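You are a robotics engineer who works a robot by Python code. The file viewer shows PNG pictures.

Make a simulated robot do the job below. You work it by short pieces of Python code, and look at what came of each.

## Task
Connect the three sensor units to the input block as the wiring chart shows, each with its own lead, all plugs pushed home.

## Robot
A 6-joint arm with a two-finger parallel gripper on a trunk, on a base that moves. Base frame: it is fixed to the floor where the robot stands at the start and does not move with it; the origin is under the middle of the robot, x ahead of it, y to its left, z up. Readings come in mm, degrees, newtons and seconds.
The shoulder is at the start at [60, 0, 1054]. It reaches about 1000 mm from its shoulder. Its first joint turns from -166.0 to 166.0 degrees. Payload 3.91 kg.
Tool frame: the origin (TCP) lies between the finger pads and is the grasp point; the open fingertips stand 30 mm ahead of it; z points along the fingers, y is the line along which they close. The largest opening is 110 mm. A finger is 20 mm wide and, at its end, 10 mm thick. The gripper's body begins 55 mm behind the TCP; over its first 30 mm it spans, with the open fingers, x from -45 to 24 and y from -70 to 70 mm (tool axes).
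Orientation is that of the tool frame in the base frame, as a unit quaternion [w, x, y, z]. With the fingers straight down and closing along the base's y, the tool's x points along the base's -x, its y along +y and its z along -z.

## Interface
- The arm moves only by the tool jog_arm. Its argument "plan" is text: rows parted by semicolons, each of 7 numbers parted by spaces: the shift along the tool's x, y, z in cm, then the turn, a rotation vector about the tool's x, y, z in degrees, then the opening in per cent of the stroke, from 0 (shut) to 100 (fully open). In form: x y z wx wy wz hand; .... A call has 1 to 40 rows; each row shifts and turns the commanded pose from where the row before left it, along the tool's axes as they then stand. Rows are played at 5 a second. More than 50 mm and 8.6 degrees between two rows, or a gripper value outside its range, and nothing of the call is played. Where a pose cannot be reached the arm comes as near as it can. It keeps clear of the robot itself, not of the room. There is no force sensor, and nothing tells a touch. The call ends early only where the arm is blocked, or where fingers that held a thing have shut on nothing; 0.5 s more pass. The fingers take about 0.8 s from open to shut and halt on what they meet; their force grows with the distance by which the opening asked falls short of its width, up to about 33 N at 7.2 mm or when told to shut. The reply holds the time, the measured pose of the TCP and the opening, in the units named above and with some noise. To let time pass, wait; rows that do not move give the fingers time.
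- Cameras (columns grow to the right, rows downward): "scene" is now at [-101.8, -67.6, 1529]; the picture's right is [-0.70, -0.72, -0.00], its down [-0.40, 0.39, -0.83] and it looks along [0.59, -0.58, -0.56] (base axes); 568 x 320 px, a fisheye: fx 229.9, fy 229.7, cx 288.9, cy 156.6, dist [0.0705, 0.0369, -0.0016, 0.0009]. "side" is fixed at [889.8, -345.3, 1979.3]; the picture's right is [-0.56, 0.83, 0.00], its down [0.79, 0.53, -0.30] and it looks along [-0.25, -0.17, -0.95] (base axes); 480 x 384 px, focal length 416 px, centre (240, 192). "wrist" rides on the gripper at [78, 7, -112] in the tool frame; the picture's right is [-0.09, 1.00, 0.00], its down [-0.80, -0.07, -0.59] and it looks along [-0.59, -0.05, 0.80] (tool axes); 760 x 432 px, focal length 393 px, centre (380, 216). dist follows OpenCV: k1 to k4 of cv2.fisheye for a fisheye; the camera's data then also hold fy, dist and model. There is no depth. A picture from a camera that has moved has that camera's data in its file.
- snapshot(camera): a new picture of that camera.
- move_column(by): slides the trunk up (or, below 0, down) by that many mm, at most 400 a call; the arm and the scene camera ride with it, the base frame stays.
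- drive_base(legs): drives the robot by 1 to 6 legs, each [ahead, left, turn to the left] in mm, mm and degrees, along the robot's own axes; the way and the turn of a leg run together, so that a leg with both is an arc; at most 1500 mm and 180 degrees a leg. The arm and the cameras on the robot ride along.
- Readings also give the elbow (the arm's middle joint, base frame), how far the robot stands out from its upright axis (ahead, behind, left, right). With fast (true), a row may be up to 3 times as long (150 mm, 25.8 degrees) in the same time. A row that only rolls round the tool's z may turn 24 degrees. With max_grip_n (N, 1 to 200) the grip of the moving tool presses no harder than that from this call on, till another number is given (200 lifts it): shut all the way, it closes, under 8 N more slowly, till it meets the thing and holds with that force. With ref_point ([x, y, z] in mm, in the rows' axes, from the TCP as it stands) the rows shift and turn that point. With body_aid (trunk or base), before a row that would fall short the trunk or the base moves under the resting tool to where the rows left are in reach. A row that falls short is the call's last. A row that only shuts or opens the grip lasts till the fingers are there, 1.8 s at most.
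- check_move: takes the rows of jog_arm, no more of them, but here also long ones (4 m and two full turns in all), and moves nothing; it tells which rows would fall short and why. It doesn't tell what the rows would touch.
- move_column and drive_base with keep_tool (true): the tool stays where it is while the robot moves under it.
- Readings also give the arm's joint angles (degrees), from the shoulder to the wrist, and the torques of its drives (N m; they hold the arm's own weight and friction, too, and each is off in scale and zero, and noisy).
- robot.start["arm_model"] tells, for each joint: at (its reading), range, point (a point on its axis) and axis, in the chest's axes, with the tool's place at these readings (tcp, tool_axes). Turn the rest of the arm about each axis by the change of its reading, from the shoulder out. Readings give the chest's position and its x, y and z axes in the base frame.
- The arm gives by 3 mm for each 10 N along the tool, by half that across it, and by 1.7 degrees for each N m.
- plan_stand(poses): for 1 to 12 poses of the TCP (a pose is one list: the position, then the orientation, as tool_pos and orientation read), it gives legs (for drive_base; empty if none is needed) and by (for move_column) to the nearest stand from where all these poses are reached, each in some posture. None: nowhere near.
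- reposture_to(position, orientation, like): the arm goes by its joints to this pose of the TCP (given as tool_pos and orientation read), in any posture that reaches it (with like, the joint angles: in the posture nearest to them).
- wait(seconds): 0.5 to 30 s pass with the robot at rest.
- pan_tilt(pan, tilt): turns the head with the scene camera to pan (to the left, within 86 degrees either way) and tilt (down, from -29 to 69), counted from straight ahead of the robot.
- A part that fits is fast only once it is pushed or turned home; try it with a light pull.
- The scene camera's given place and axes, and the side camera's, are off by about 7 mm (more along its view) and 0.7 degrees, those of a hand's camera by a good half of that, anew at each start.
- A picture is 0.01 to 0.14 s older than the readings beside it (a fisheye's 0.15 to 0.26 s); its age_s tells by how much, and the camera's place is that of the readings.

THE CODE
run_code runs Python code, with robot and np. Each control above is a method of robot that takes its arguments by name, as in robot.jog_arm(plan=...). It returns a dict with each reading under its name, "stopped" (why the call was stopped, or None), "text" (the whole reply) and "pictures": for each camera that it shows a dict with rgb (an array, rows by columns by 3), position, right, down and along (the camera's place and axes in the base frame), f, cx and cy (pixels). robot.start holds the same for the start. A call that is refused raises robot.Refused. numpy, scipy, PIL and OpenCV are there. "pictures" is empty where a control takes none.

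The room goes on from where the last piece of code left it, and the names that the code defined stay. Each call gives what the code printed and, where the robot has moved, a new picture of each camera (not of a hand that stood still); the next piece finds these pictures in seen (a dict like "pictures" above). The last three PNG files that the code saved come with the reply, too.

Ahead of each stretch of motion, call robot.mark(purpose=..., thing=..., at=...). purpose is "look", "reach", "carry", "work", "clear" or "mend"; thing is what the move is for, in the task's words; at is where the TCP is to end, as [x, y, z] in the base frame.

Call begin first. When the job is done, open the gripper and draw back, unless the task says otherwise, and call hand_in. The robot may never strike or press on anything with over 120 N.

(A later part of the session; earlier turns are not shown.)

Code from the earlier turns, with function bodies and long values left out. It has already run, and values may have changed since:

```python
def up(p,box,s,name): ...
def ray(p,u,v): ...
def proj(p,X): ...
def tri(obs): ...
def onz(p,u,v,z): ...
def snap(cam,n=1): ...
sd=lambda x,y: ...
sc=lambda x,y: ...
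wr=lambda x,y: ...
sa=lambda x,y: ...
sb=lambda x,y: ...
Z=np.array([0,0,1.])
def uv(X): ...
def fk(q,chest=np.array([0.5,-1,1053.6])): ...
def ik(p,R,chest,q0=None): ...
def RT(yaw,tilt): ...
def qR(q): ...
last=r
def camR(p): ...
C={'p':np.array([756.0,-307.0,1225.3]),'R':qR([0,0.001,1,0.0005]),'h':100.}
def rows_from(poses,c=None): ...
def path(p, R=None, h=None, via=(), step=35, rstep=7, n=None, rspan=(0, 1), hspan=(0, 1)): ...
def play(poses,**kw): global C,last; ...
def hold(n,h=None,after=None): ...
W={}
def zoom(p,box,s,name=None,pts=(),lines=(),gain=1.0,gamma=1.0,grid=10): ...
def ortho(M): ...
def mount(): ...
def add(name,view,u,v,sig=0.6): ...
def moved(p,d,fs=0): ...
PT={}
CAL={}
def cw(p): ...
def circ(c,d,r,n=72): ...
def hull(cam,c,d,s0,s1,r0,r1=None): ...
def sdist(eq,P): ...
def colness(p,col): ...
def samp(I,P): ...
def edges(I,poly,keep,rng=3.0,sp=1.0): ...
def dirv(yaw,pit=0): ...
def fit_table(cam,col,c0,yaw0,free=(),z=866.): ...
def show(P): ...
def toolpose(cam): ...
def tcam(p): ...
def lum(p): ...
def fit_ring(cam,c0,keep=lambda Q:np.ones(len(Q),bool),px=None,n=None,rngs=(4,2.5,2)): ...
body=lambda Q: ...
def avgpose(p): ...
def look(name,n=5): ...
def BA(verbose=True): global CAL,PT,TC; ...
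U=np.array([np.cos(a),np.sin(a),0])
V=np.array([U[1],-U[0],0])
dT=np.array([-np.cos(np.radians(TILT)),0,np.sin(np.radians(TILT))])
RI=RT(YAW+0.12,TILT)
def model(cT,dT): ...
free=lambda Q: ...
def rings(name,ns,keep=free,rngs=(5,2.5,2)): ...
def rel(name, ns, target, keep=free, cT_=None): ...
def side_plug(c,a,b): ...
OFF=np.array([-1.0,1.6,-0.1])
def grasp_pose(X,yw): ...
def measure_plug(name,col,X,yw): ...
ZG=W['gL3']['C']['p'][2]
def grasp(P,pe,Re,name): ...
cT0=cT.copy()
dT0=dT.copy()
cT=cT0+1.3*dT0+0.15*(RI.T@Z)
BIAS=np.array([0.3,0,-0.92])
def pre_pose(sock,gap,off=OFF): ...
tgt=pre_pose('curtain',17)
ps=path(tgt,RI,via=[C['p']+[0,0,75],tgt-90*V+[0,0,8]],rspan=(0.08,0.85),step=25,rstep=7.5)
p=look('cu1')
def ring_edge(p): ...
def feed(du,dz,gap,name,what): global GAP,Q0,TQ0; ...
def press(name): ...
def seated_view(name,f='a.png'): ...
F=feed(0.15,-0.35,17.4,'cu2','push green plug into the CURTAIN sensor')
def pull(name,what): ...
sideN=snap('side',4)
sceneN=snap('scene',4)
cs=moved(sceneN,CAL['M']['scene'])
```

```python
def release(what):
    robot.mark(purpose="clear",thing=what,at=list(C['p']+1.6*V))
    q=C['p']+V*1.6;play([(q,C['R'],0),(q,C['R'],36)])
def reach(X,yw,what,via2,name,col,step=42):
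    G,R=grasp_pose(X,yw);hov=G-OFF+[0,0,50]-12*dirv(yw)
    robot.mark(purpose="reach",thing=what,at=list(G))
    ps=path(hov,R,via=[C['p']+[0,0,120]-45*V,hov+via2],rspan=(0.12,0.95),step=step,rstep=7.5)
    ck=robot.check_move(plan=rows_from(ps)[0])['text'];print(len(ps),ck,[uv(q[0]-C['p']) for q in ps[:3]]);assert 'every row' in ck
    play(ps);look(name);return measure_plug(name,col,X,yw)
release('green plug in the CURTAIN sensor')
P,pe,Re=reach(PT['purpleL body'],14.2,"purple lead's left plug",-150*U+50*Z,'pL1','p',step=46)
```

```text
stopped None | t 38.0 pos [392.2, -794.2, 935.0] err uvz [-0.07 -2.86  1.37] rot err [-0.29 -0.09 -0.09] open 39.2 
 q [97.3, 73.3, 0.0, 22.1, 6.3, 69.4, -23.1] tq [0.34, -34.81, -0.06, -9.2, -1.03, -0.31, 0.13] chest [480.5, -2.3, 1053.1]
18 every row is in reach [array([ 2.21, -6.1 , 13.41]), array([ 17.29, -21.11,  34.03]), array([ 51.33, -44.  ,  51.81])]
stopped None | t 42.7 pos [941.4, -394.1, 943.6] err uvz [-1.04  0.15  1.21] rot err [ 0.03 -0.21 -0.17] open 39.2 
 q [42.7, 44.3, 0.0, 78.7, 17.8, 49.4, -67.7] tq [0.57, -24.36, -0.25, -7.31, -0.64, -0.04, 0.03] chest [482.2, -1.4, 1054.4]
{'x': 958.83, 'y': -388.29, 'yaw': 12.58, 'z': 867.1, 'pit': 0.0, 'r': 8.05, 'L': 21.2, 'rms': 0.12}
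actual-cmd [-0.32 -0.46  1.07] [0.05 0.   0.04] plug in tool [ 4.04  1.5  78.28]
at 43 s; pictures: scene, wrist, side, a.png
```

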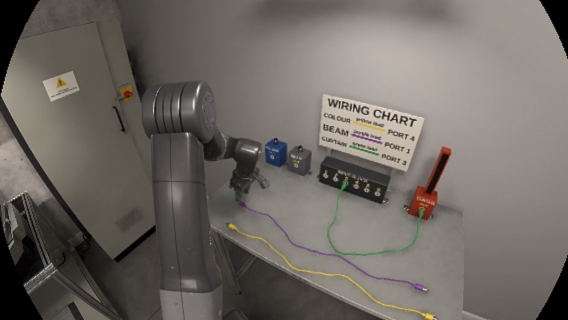

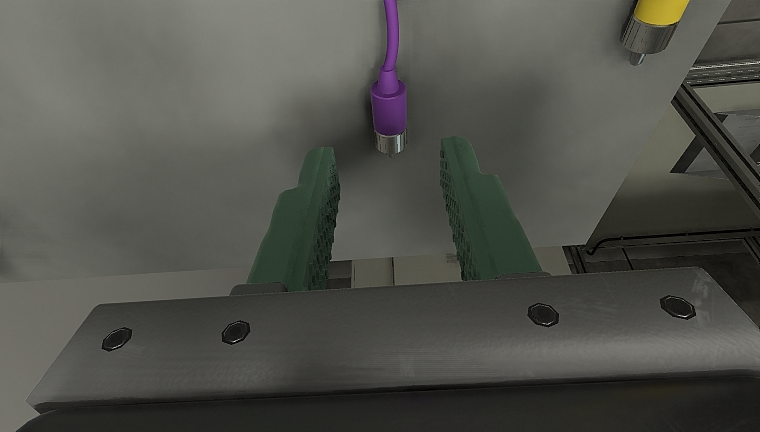

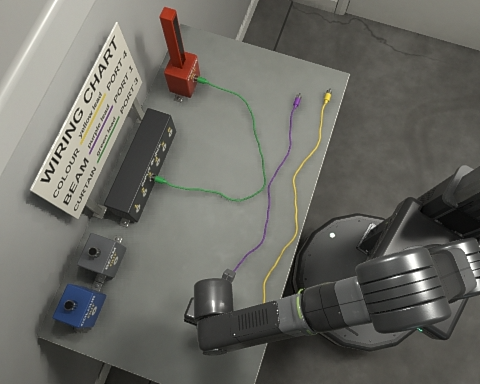

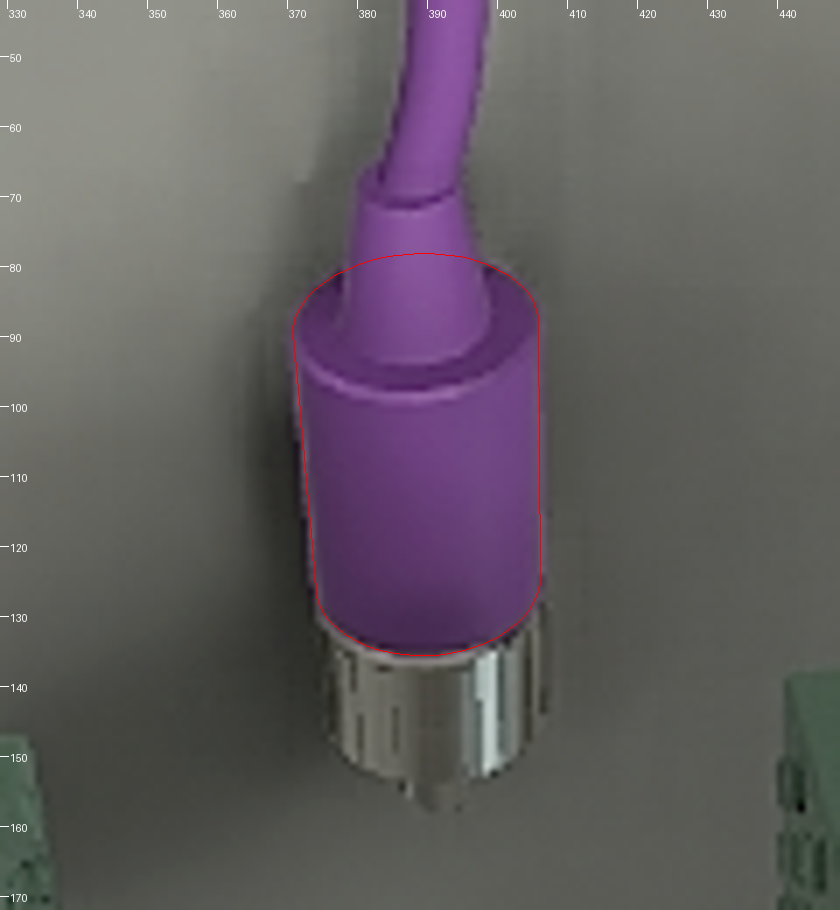

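```python
def grasp(P,pe,Re,name):
    G,R=grasp_pose(P['c'],P['yaw']);q=G-(pe-C['p']);print('grasp cmd',q)
    dz=ZG-q[2];q=q+dz*Z-0.72*dz*dirv(P['yaw'])+0.4*dirv(P['yaw'])
    ps=path(q,R,via=[q+[0,0,28]],step=18,rspan=(0,.6));ps+=hold(1,after=ps);ps+=hold(1,0,after=ps)
    play(ps);p=look(name);zoom(p,(340,105,440,235),8,'a.png',lines=model(cT0,dT0),gamma=.7)
grasp(P,pe,Re,'pL2')
```

```text
grasp cmd [ 954.42 -388.88  891.28]
stopped None | t 44.8 pos [953.8, -388.8, 893.1] err uvz [-0.13 -0.22  0.64] rot err [ 0.3   0.18 -0.01] open 15.1 
 q [41.4, 49.5, 0.0, 78.9, 18.9, 43.8, -66.8] tq [0.59, -25.23, -0.13, -6.7, -0.71, -0.08, 0.07] chest [482.3, -1.4, 1054.4]
at 45 s; pictures: scene, wrist, side, a.png
```

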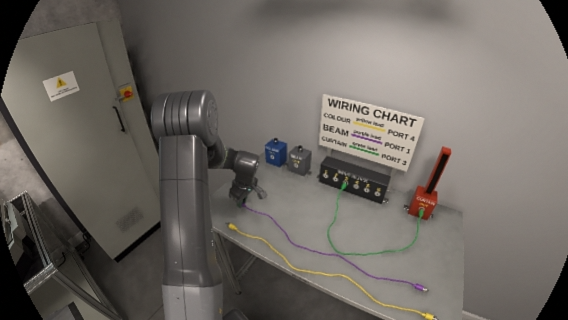

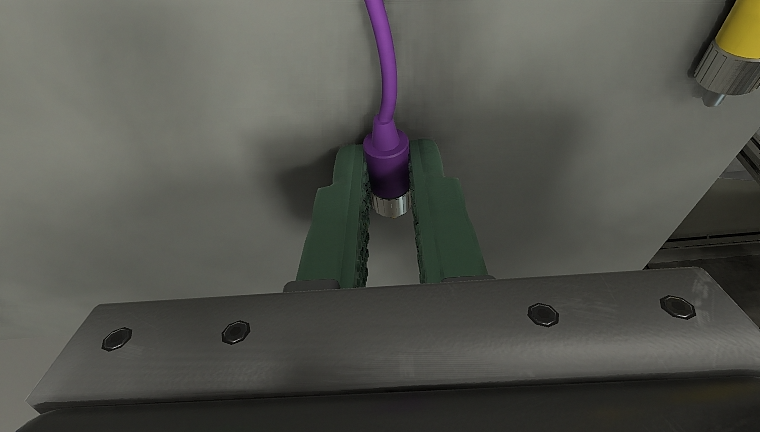

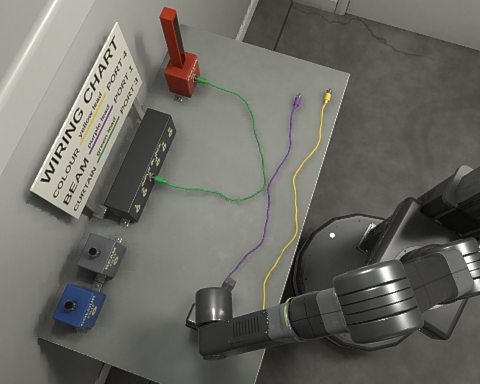

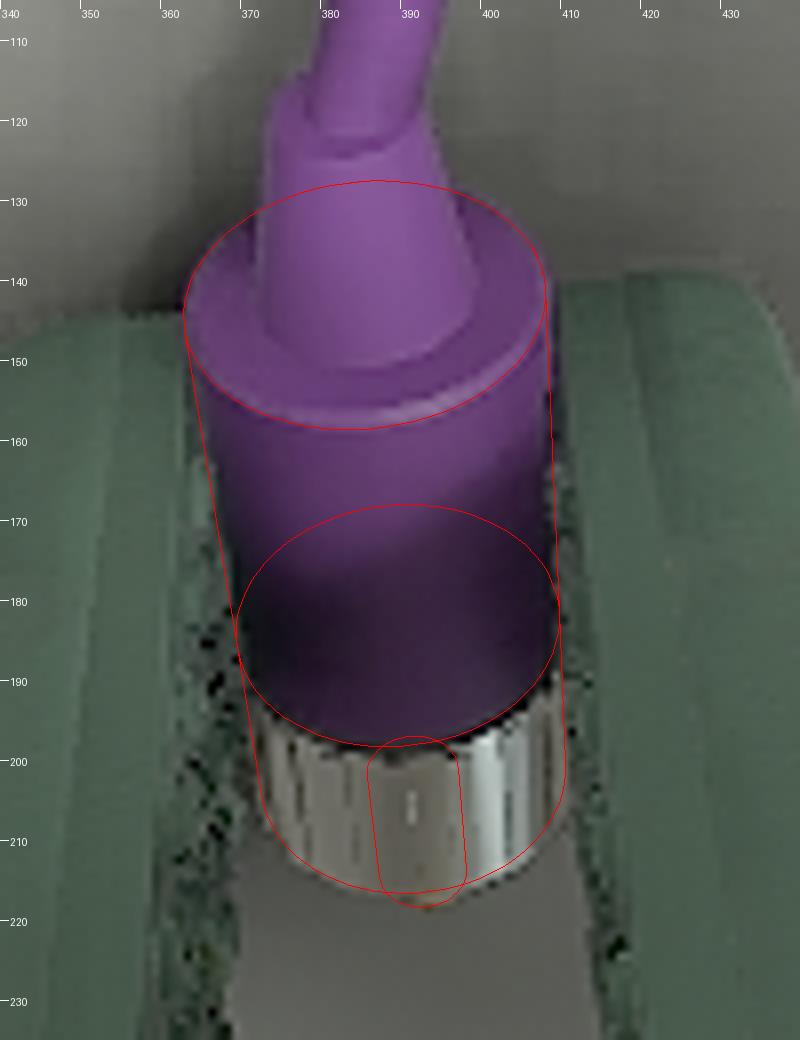

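```python
cT=cT0+0.2*dT0
def carry(sock,what,name,ns,v1=np.array([0,0,75.]),v2=None,step=27,rspan=(0.08,0.85),keep=free):
    tgt=pre_pose(sock,17)
    robot.mark(purpose="carry",thing=what,at=list(tgt+17*V))
    ps=path(tgt,RI,via=[C['p']+v1,tgt+(-90*V+[0,0,8] if v2 is None else v2)],rspan=rspan,step=step,rstep=7.5)
    ck=robot.check_move(plan=rows_from(ps+[(tgt+36*V,RI,0)])[0])['text'];print(len(ps),tgt,ck);assert 'every row' in ck
    play(ps);p=look(name)
    zoom(p,(340,110,440,280),8,'a.png',lines=model(cT,dT),gamma=.7)
    return rel(name,ns,sock,keep)
e=carry('beam',"purple lead's plug to the BEAM sensor",'be1',['beam','port1','colour'])
```

```text
18 [ 931.18 -636.05  934.13] every row is in reach
stopped None | t 48.9 pos [931.1, -634.6, 935.9] err uvz [ 0.27 -1.42  1.77] rot err [-0.13 -0.06 -0.02] open 15.1 
 q [51.4, 62.9, 0.0, 46.8, -8.0, 55.6, 27.8] tq [0.35, -31.86, -0.13, -8.73, -1.28, -0.35, 0.09] chest [481.5, -3.3, 1054.2]
rings [('beam', array([ 0.2 , -0.47,  1.21]), np.float64(0.13)), ('port1', array([-0.1 , -0.19,  1.15]), np.float64(0.14)), ('colour', array([-0.06, -0.45,  1.  ]), np.float64(0.12))]
actual-cmd [ 0.61 -0.88 -0.1 ] socket - tip [-1.02 16.05 -0.96] axis [ 0.29 57.3   0.06]
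at 49 s; pictures: scene, wrist, side, a.png
```

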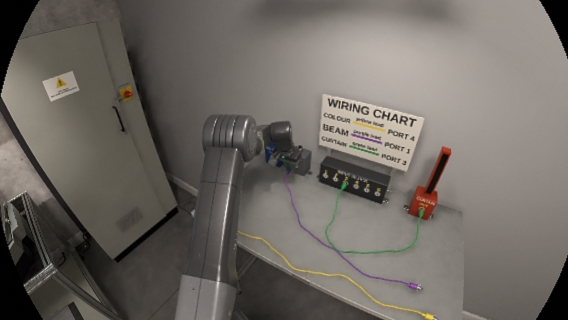

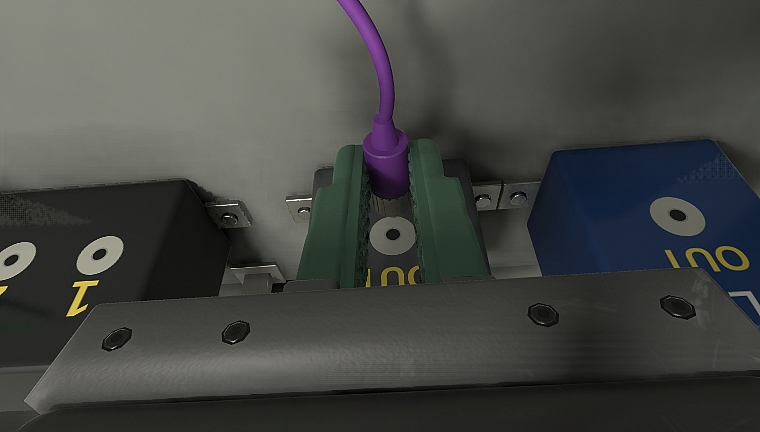

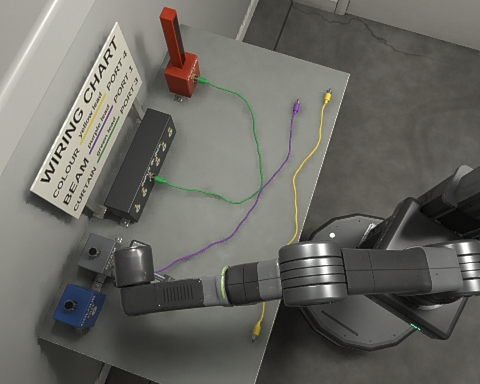

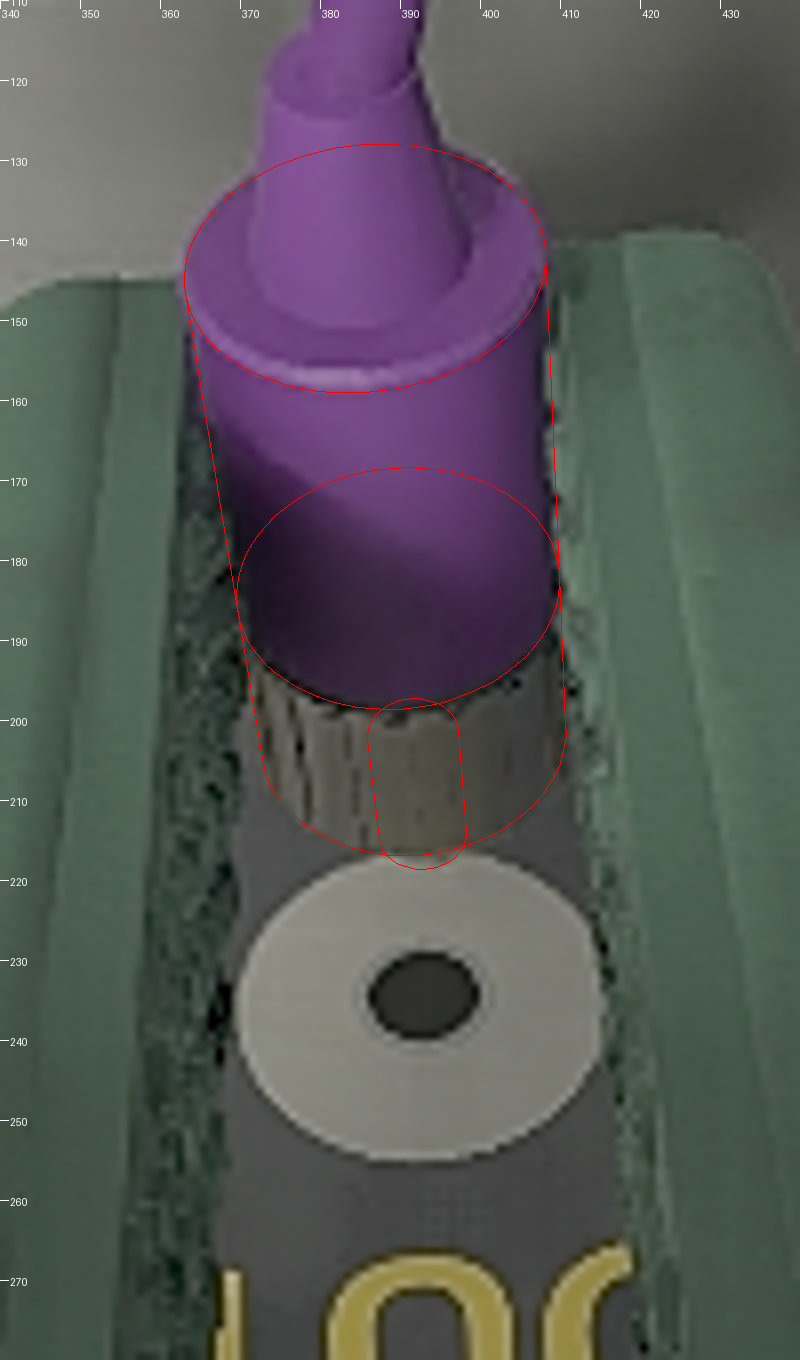

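```python
F=feed(-1.25,0.1,16.05,'be2','push purple plug into the BEAM sensor');e=rel('be2',['port1','colour'],'beam')
if F<11.5: press('be3');e=rel('be3',['port1','colour'],'beam');seated_view('be3')
else: seated_view('be2')
```

```text
stopped None | t 50.5 pos [935.6, -655.1, 935.6] err uvz [ 0.87 -3.5   1.37] rot err [0.42 0.13 0.3 ] open 15.1 
 q [52.3, 66.0, 0.0, 40.1, -6.9, 59.8, 25.8] tq [4.03, -34.26, -0.04, -12.35, -2.43, -1.86, 0.08] chest [481.2, -1.3, 1053.8]
torque change [ 3.68 -2.4   0.09 -3.62 -1.15 -1.51 -0.01] axial N 7.023255813953489
rings [('port1', array([-0.38,  0.73,  0.5 ]), np.float64(0.12)), ('colour', array([-0.1 ,  1.43,  0.2 ]), np.float64(0.12))]
actual-cmd [ 0.95 -3.86 -0.22] socket - tip [-0.07 -3.76 -0.57] axis [ 0.28 57.3  -0.5 ]
stopped None | t 51.5 pos [936.8, -660.1, 935.9] err uvz [ 0.81 -8.15  1.67] rot err [1.05 0.34 0.04] open 15.1 
 q [52.5, 67.3, 0.0, 37.2, -6.6, 61.9, 25.5] tq [5.1, -35.68, 0.13, -15.43, -3.27, -4.1, 0.08] chest [480.7, -1.2, 1054.2]
torque change [ 4.75 -3.82  0.26 -6.7  -1.99 -3.75 -0.01] axial N 17.441860465116278
rings [('port1', array([-0.5 ,  0.01,  1.16]), np.float64(0.14)), ('colour', array([-0.33,  0.35,  0.81]), np.float64(0.13))]
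actual-cmd [ 1.08 -8.26  0.11] socket - tip [-0.09 -8.87 -0.5 ] axis [ 0.11 57.29 -1.13]
at 52 s; pictures: scene, wrist, side, a.png
```

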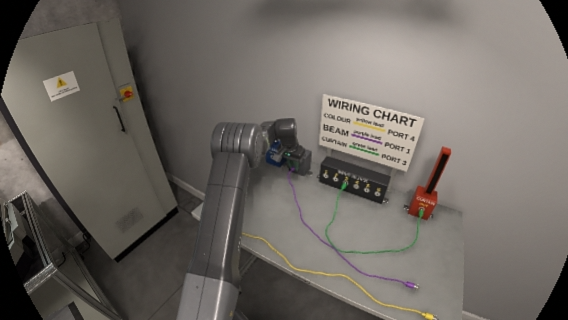

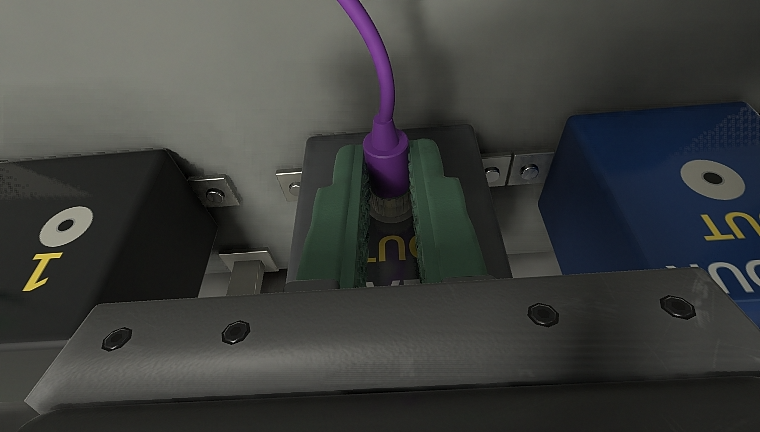

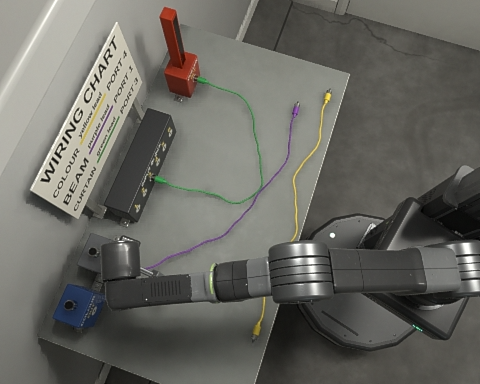

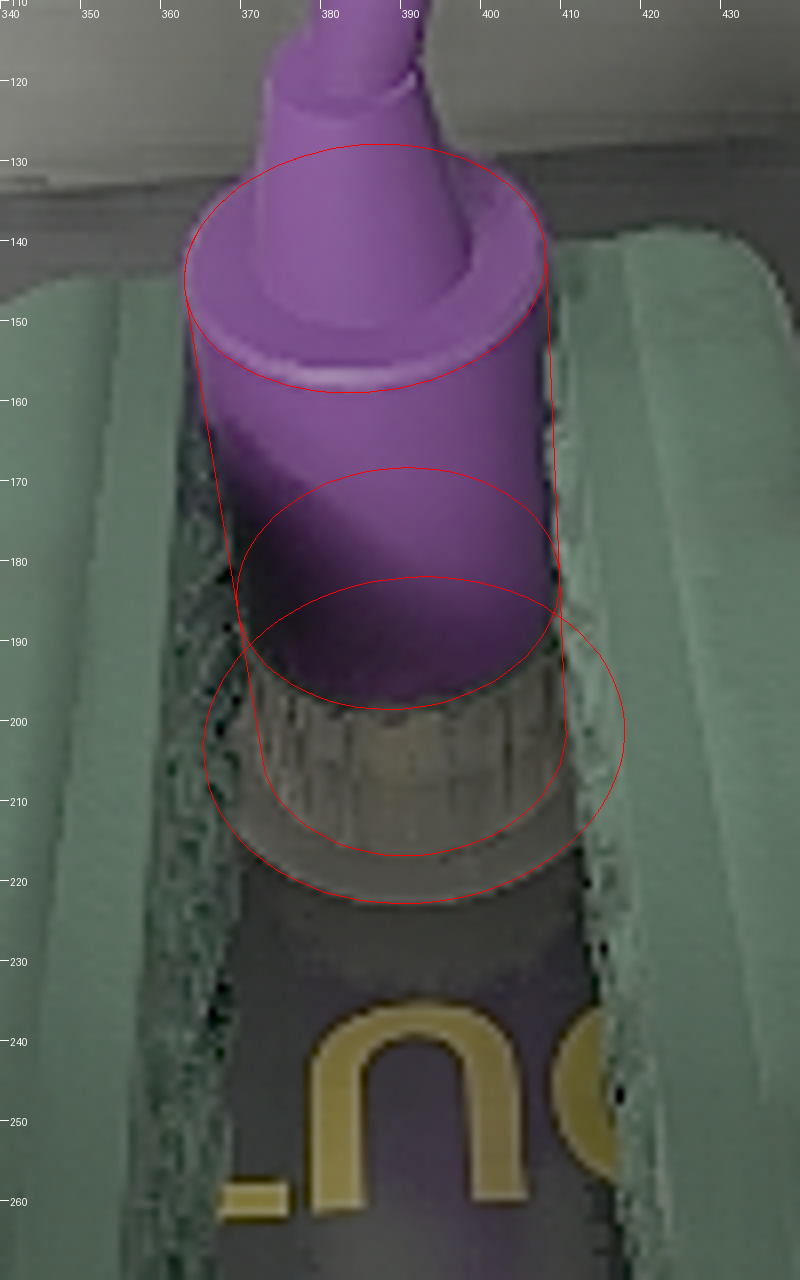

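```python
def pull(name,what,b=9.4):
    q0=C['p'].copy()
    robot.mark(purpose="work",thing=what,at=list(q0-b*V))
    play([(q0-V*b*s,C['R'],0) for s in (.4,.8,1)]);p=look(name)
    dt=np.array(last['joint torques'])-TQ0;print('torque change',dt,'axial N',-dt[5]/0.215);seated_view(name)
pull('be4','light pull on purple plug in the BEAM sensor',8.8);e=rel('be4',['port1','colour'],'beam')
sideN=snap('side',4);zoom(sideN,(240,70,360,210),8,'b.png')
```

```text
stopped None | t 52.4 pos [936.5, -659.7, 935.4] err uvz [0.62 0.18 1.17] rot err [ 0.12 -0.09  0.16] open 15.1 
 q [52.4, 66.3, 0.0, 39.4, -7.0, 59.6, 25.8] tq [3.44, -33.58, -0.17, -9.21, -2.12, -0.38, 0.15] chest [482.7, -3.6, 1053.7]
torque change [ 3.09 -1.72 -0.04 -0.48 -0.84 -0.03  0.06] axial N 0.13953488372093037
rings [('port1', array([-0.38, -0.46,  0.12]), np.float64(0.14)), ('colour', array([-0.31, -0.34,  0.18]), np.float64(0.13))]
actual-cmd [ 0.81  0.13 -0.38] socket - tip [-0.02 -8.88 -0.6 ] axis [ 0.31 57.3  -0.22]
at 52 s; pictures: scene, wrist, side, a.png, b.png
```

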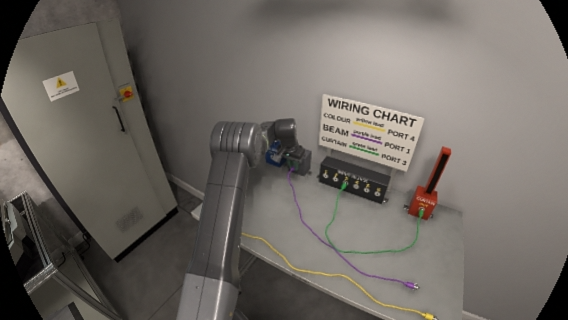

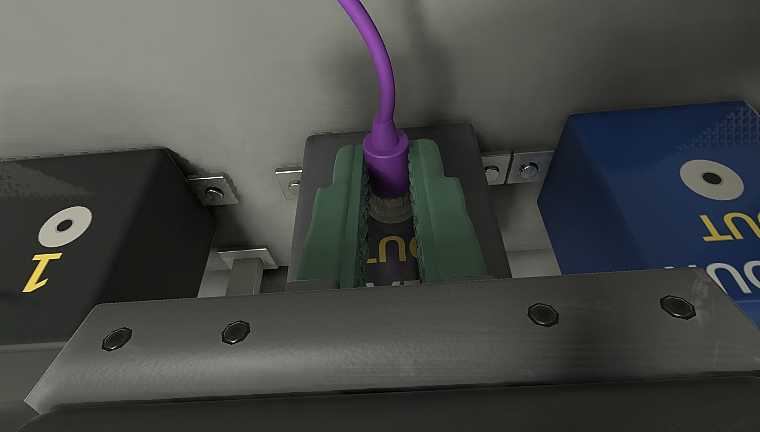

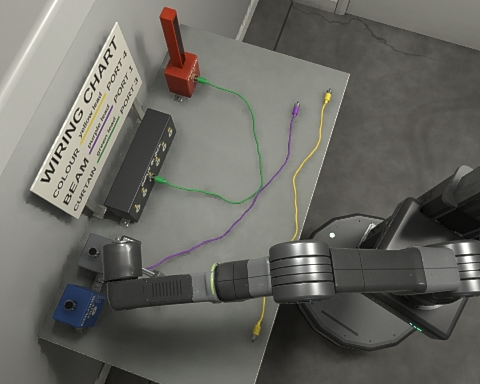

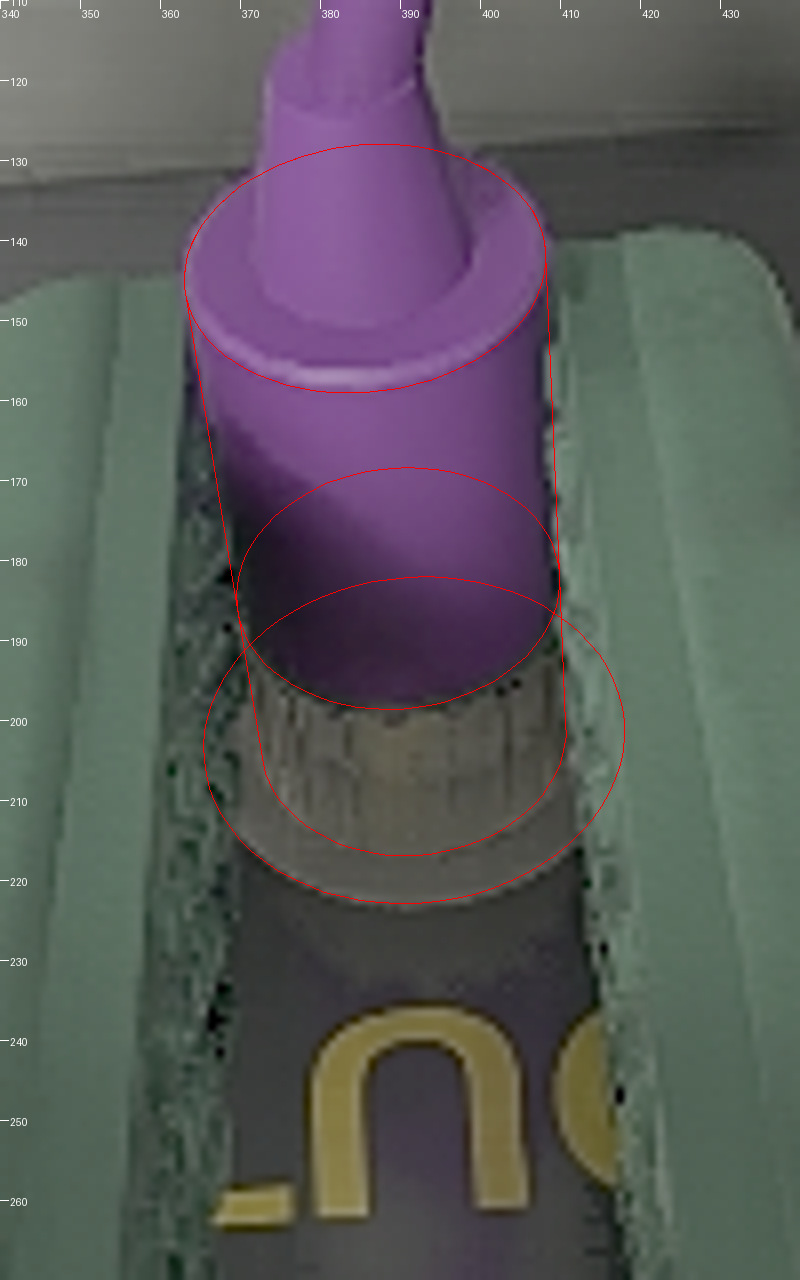

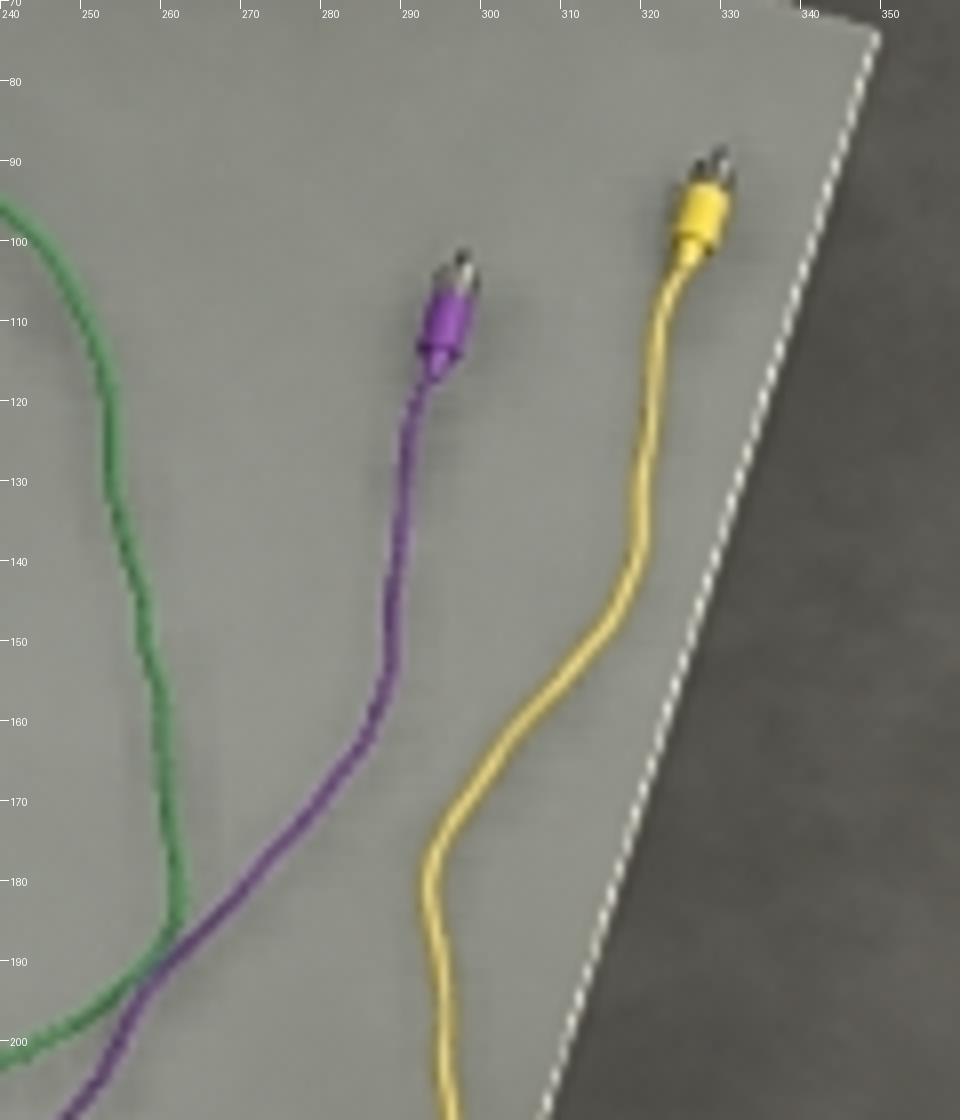

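```python
play([(C['p']-1.3*V+0.3*U,C['R'],0)]);look('be5');print('axial N',-(last['joint torques'][5]-TQ0[5])/0.215)
e=rel('be5',['port1','colour'],'beam')
assert e[1]<-8.3
X,yw=side_plug((295.8,109.8),(294,117),(298,101.3));print(X,uv(X),yw)
release('purple plug in the BEAM sensor')
P,pe,Re=reach(X,yw,"purple lead's other plug",130*U+50*Z,'pR1','p',step=46)
```

```text
stopped None | t 52.6 pos [936.6, -659.7, 935.4] err uvz [0.41 1.51 1.17] rot err [ 0.03 -0.04 -0.01] open 15.1 
 q [52.4, 66.2, 0.0, 39.6, -7.1, 59.5, 25.9] tq [1.44, -34.16, 0.05, -9.08, -1.71, -0.1, 0.11] chest [482.7, -3.9, 1053.7]
axial N -1.1627906976744184
rings [('port1', array([-0.48, -0.38,  0.13]), np.float64(0.13)), ('colour', array([-0.25, -0.14,  0.12]), np.float64(0.13))]
actual-cmd [ 0.59  1.4  -0.44] socket - tip [-0.08 -8.88 -0.58] axis [ 0.27 57.3  -0.14]
[ 304.05 -528.84  867.1 ] [165.34 587.18 867.1 ] -161.81169102270024
stopped None | t 53.5 pos [936.7, -659.7, 936.3] err uvz [ 0.51 -0.07  2.07] rot err [ 0.03 -0.04 -0.01] open 39.0 
 q [52.3, 66.3, 0.0, 39.4, -7.2, 59.7, 26.0] tq [0.24, -32.19, -0.24, -8.84, -1.29, -0.31, 0.13] chest [482.6, -2.6, 1052.1]
17 every row is in reach [array([-1.96, -6.15, 13.3 ]), array([-15.57, -21.98,  34.02]), array([-47.16, -47.27,  52.13])]
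stopped None | t 57.9 pos [320.0, -523.7, 944.6] err uvz [-0.66 -1.69  2.16] rot err [-0.19 -0.08  0.2 ] open 39.0 
 q [101.5, 44.7, 0.0, 85.3, -20.2, 43.4, 74.1] tq [0.39, -24.48, 0.14, -6.48, -1.13, -0.14, 0.11] chest [479.1, -2.7, 1053.7]
{'x': 306.04, 'y': -527.16, 'yaw': -162.13, 'z': 867.1, 'pit': 0.0, 'r': 8.05, 'L': 21.2, 'rms': 0.15}
actual-cmd [-1.23  1.9   0.16] [-0.05 -0.07  0.13] plug in tool [ 7.01 -0.74 76.52]
at 58 s; pictures: scene, wrist, side, a.png
```

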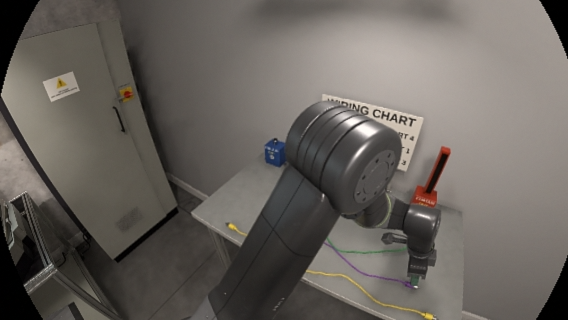

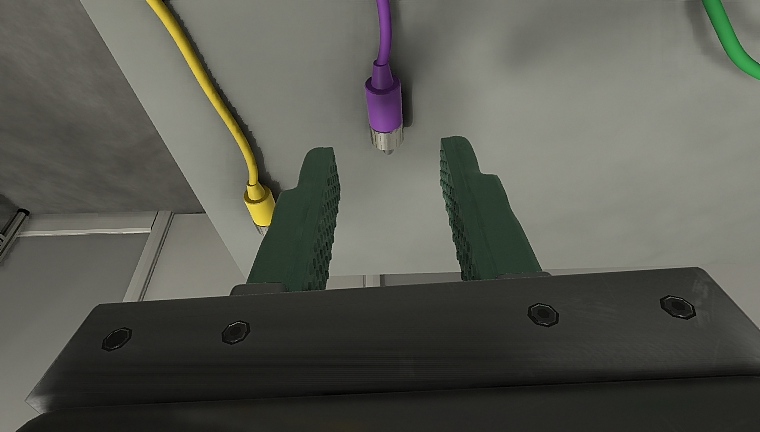

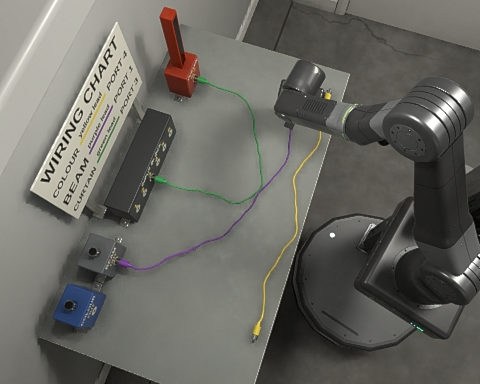

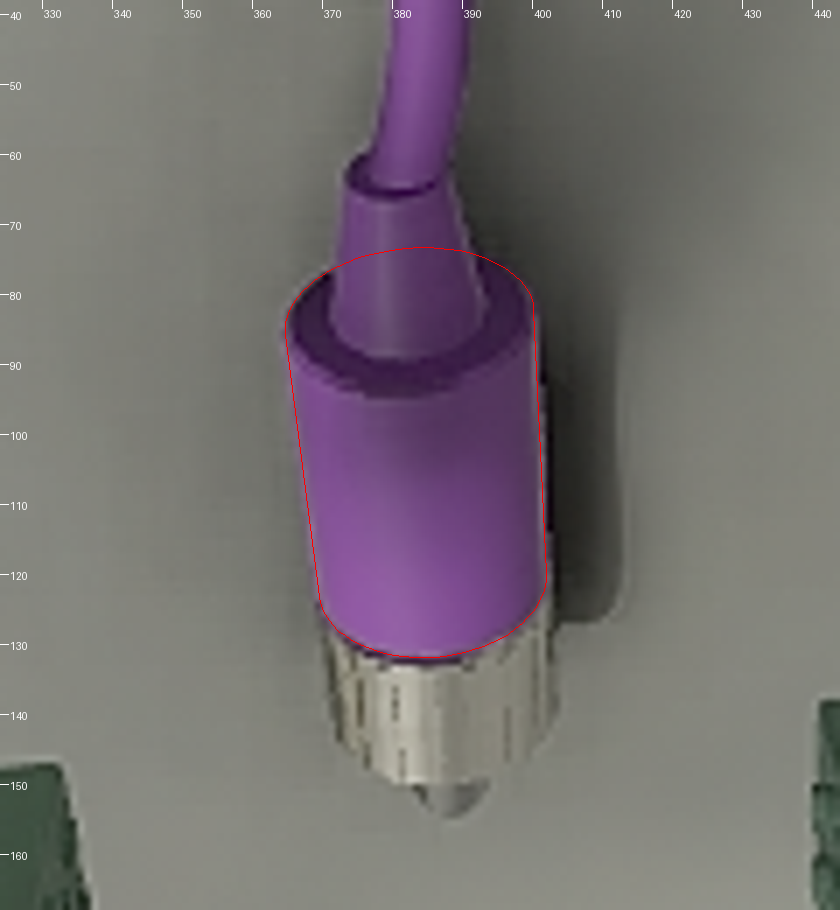

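```python
grasp(P,pe,Re,'pR2')
```

```text
grasp cmd [ 311.89 -527.57  892.19]
stopped None | t 60.0 pos [310.5, -525.0, 894.3] err uvz [-0.51 -2.85  1.84] rot err [-0.01 -0.3  -0.09] open 15.5 
 q [102.5, 50.2, 0.0, 85.5, -22.4, 38.1, 76.5] tq [0.62, -25.37, 0.02, -6.05, -0.97, -0.08, 0.05] chest [479.0, -2.8, 1053.7]
at 60 s; pictures: scene, wrist, side, a.png
```

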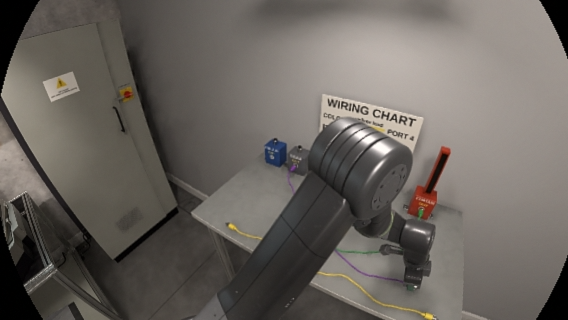

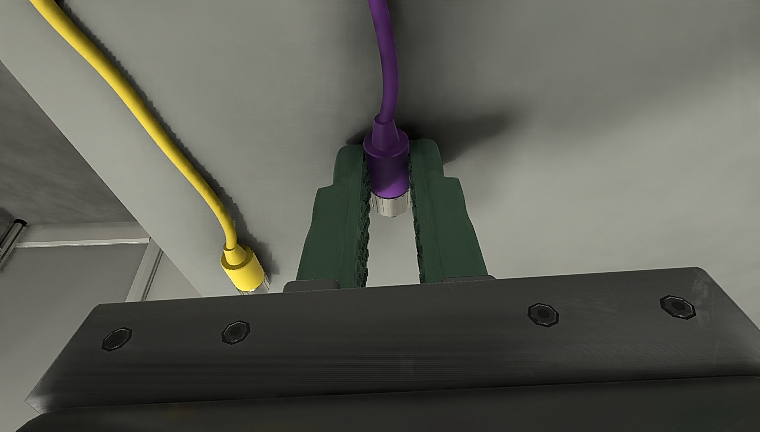

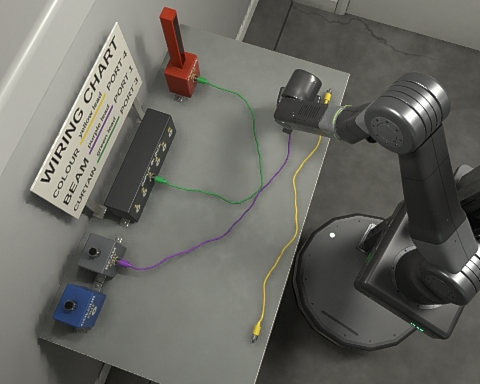

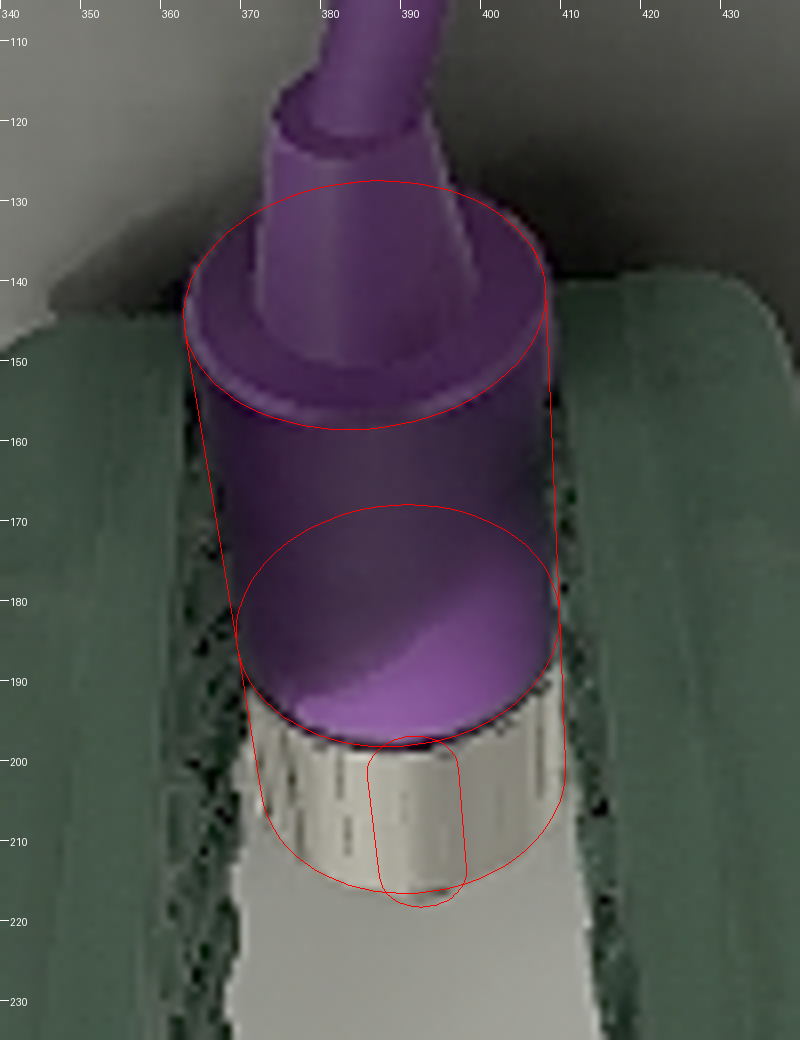

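```python
cT=cT0-0.1*dT0
v1=40*U+150*V+125*Z;v2=10*U-100*V+45*Z
tgt=pre_pose('port1',17)
for q in path(tgt,RI,via=[C['p']+v1,tgt+v2],step=32): print(uv(q[0]),end=' ')
e=carry('port1',"purple lead's plug to port 1",'p1a',['port1','port2','beam','port4'],v1=v1,v2=v2,step=32,rspan=(0.05,0.8))
```

```text
[175.42 595.47 898.74] [182.17 610.29 910.76] [197.06 631.16 926.98] [216.71 649.89 940.57] [239.76 666.36 951.5 ] [265.08 680.81 960.02] [291.87 693.61 966.48] [319.6  705.12 971.2 ] [347.92 715.65 974.42] [376.62 725.47 976.32] [405.51 734.85 977.03] [434.49 744.02 976.63] [463.4  753.25 975.15] [492.13 762.83 972.56] [520.44 773.2  968.75] [547.94 785.01 963.51] [573.67 799.45 956.39] [594.71 818.82 946.56] [601.94 835.68 938.34] [602.19 844.86 934.11] 20 [ 790.69 -671.74  934.11] every row is in reach
stopped None | t 65.2 pos [790.2, -671.9, 935.0] err uvz [-0.51  0.03  0.89] rot err [-0.28 -0.1  -0.18] open 15.5 
 q [63.2, 58.8, 0.0, 54.9, -4.6, 50.5, 15.2] tq [0.33, -30.52, -0.01, -8.23, -1.13, -0.25, 0.08] chest [480.9, -2.1, 1053.9]
rings [('port1', array([ 0.7 , -0.81,  1.1 ]), np.float64(0.13)), ('port2', array([ 0.98, -0.97,  1.2 ]), np.float64(0.12)), ('beam', array([ 0.81, -0.53,  0.87]), np.float64(0.41)), ('port4', array([ 0.76, -0.26,  0.75]), np.float64(0.14))]
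actual-cmd [-0.23  0.37 -0.46] socket - tip [ 0.19 14.81 -0.6 ] axis [-0.22 57.3   0.05]
at 65 s; pictures: scene, wrist, side, a.png
```

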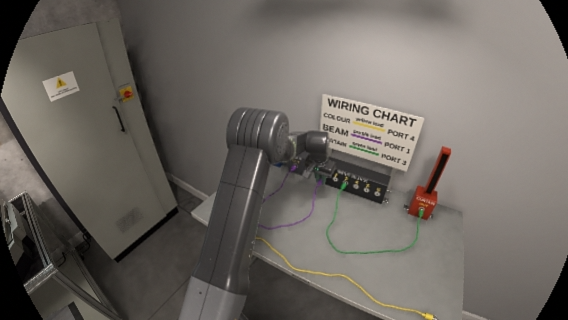

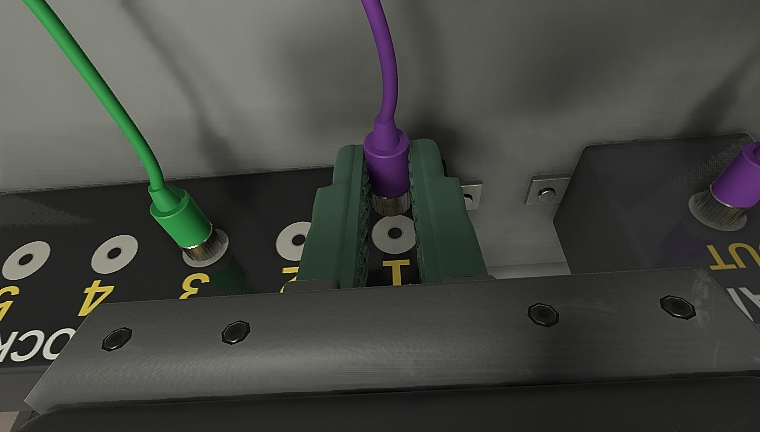

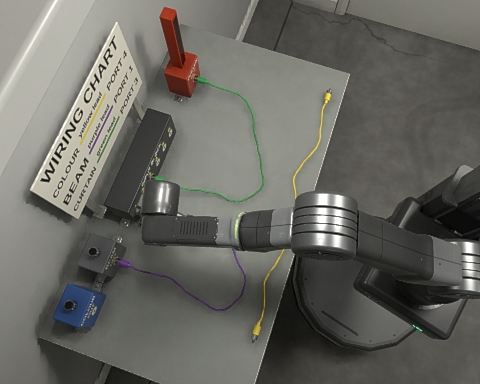

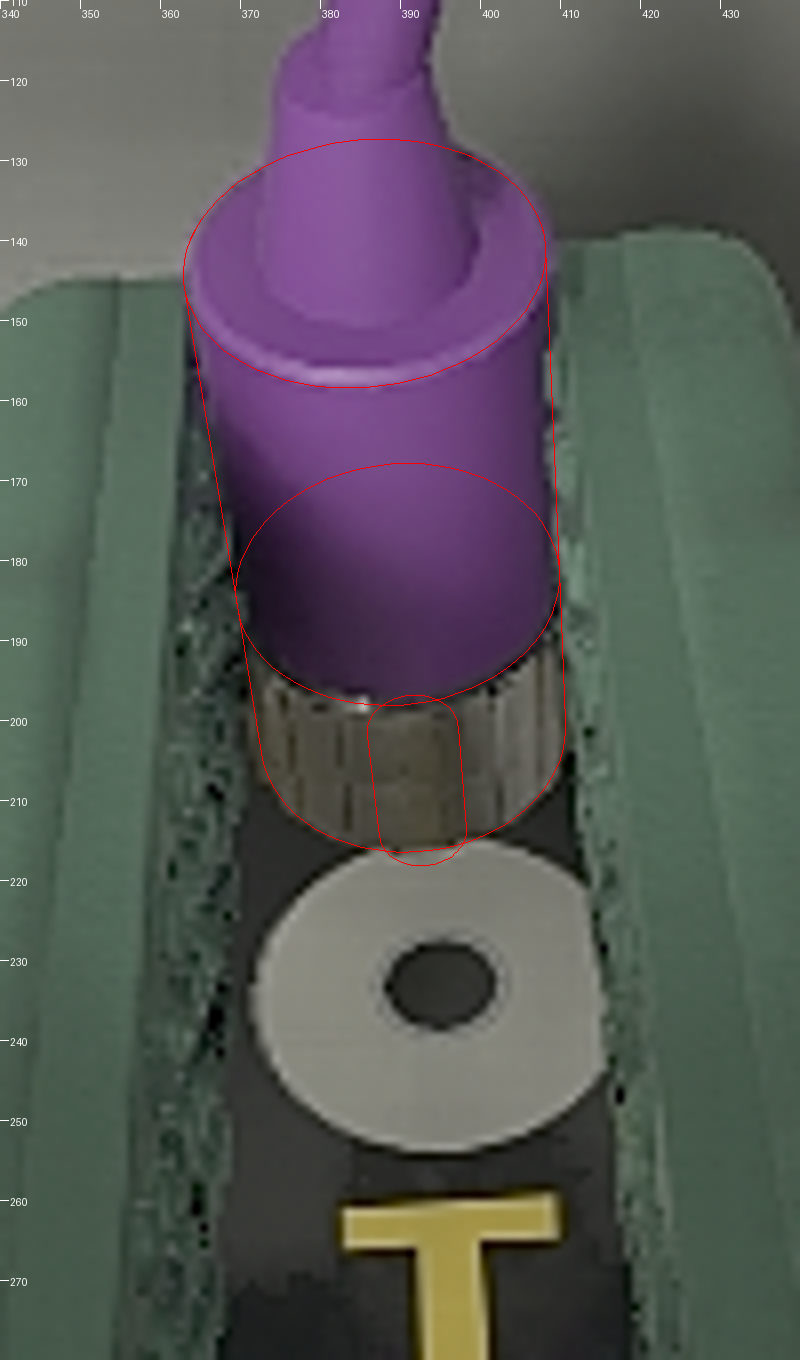

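```python
F=feed(0.15,0.15,14.8,'p1b','push purple plug into port 1');e=rel('p1b',['port2','port4'],'port1')
seated_view('p1b')
if F<11.5 and e[1]<-2:
    press('p1c');e=rel('p1c',['port2','port4'],'port1');seated_view('p1c','b.png')
    if e[1]<-8.1:
        pull('p1d','light pull on purple plug in port 1',9.8);e=rel('p1d',['port2','port4'],'port1')
```

```text
stopped None | t 66.8 pos [794.4, -689.1, 935.6] err uvz [-0.8  -4.06  1.34] rot err [ 0.58  0.24 -0.29] open 15.5 
 q [63.6, 61.6, 0.0, 48.8, -4.1, 54.6, 14.2] tq [1.13, -31.19, -0.27, -11.71, -1.63, -1.94, 0.08] chest [480.3, -3.5, 1053.6]
torque change [ 0.8  -0.67 -0.26 -3.48 -0.5  -1.69  0.  ] axial N 7.8604651162790695
rings [('port2', array([-0.32, -1.26,  0.81]), np.float64(0.13)), ('port4', array([-0.27, -1.06,  0.54]), np.float64(0.14))]
actual-cmd [-0.2  -2.95  0.47] socket - tip [-0.07 -3.32 -1.17] axis [-0.09 57.3  -0.73]
stopped None | t 67.8 pos [796.2, -695.4, 935.7] err uvz [-0.59 -7.31  1.44] rot err [ 1.03  0.48 -0.14] open 15.5 
 q [63.7, 62.7, 0.0, 46.5, -3.9, 56.3, 13.8] tq [2.04, -31.67, 0.13, -14.81, -2.01, -4.0, 0.06] chest [480.2, 0.3, 1053.3]
torque change [ 1.71 -1.15  0.14 -6.58 -0.88 -3.75 -0.02] axial N 17.441860465116278
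rings [('port2', array([-0.25, -0.35,  0.78]), np.float64(0.13)), ('port4', array([-0.31, -0.  ,  0.6 ]), np.float64(0.13))]
actual-cmd [-0.25 -7.49  0.58] socket - tip [-0.04 -8.38 -1.01] axis [ 0.01 57.29 -1.17]
stopped None | t 68.6 pos [795.3, -694.2, 934.6] err uvz [-1.17  1.1   0.34] rot err [-0.03 -0.17 -0.32] open 15.5 
 q [63.6, 61.6, 0.0, 48.7, -4.2, 53.8, 14.2] tq [1.15, -31.1, 0.04, -7.5, -1.16, 0.5, 0.12] chest [481.3, -2.9, 1053.4]
torque change [ 0.82 -0.58  0.05  0.73 -0.03  0.75  0.04] axial N -3.488372093023256
rings [('port2', array([-0.83, -1.34, -0.1 ]), np.float64(0.13)), ('port4', array([-0.76, -1.27, -0.37]), np.float64(0.14))]
actual-cmd [-0.29  1.66  0.01] socket - tip [-0.05 -8.3  -1.24] axis [-0.05 57.3   0.09]
at 69 s; pictures: scene, wrist, side, b.png, a.png
```

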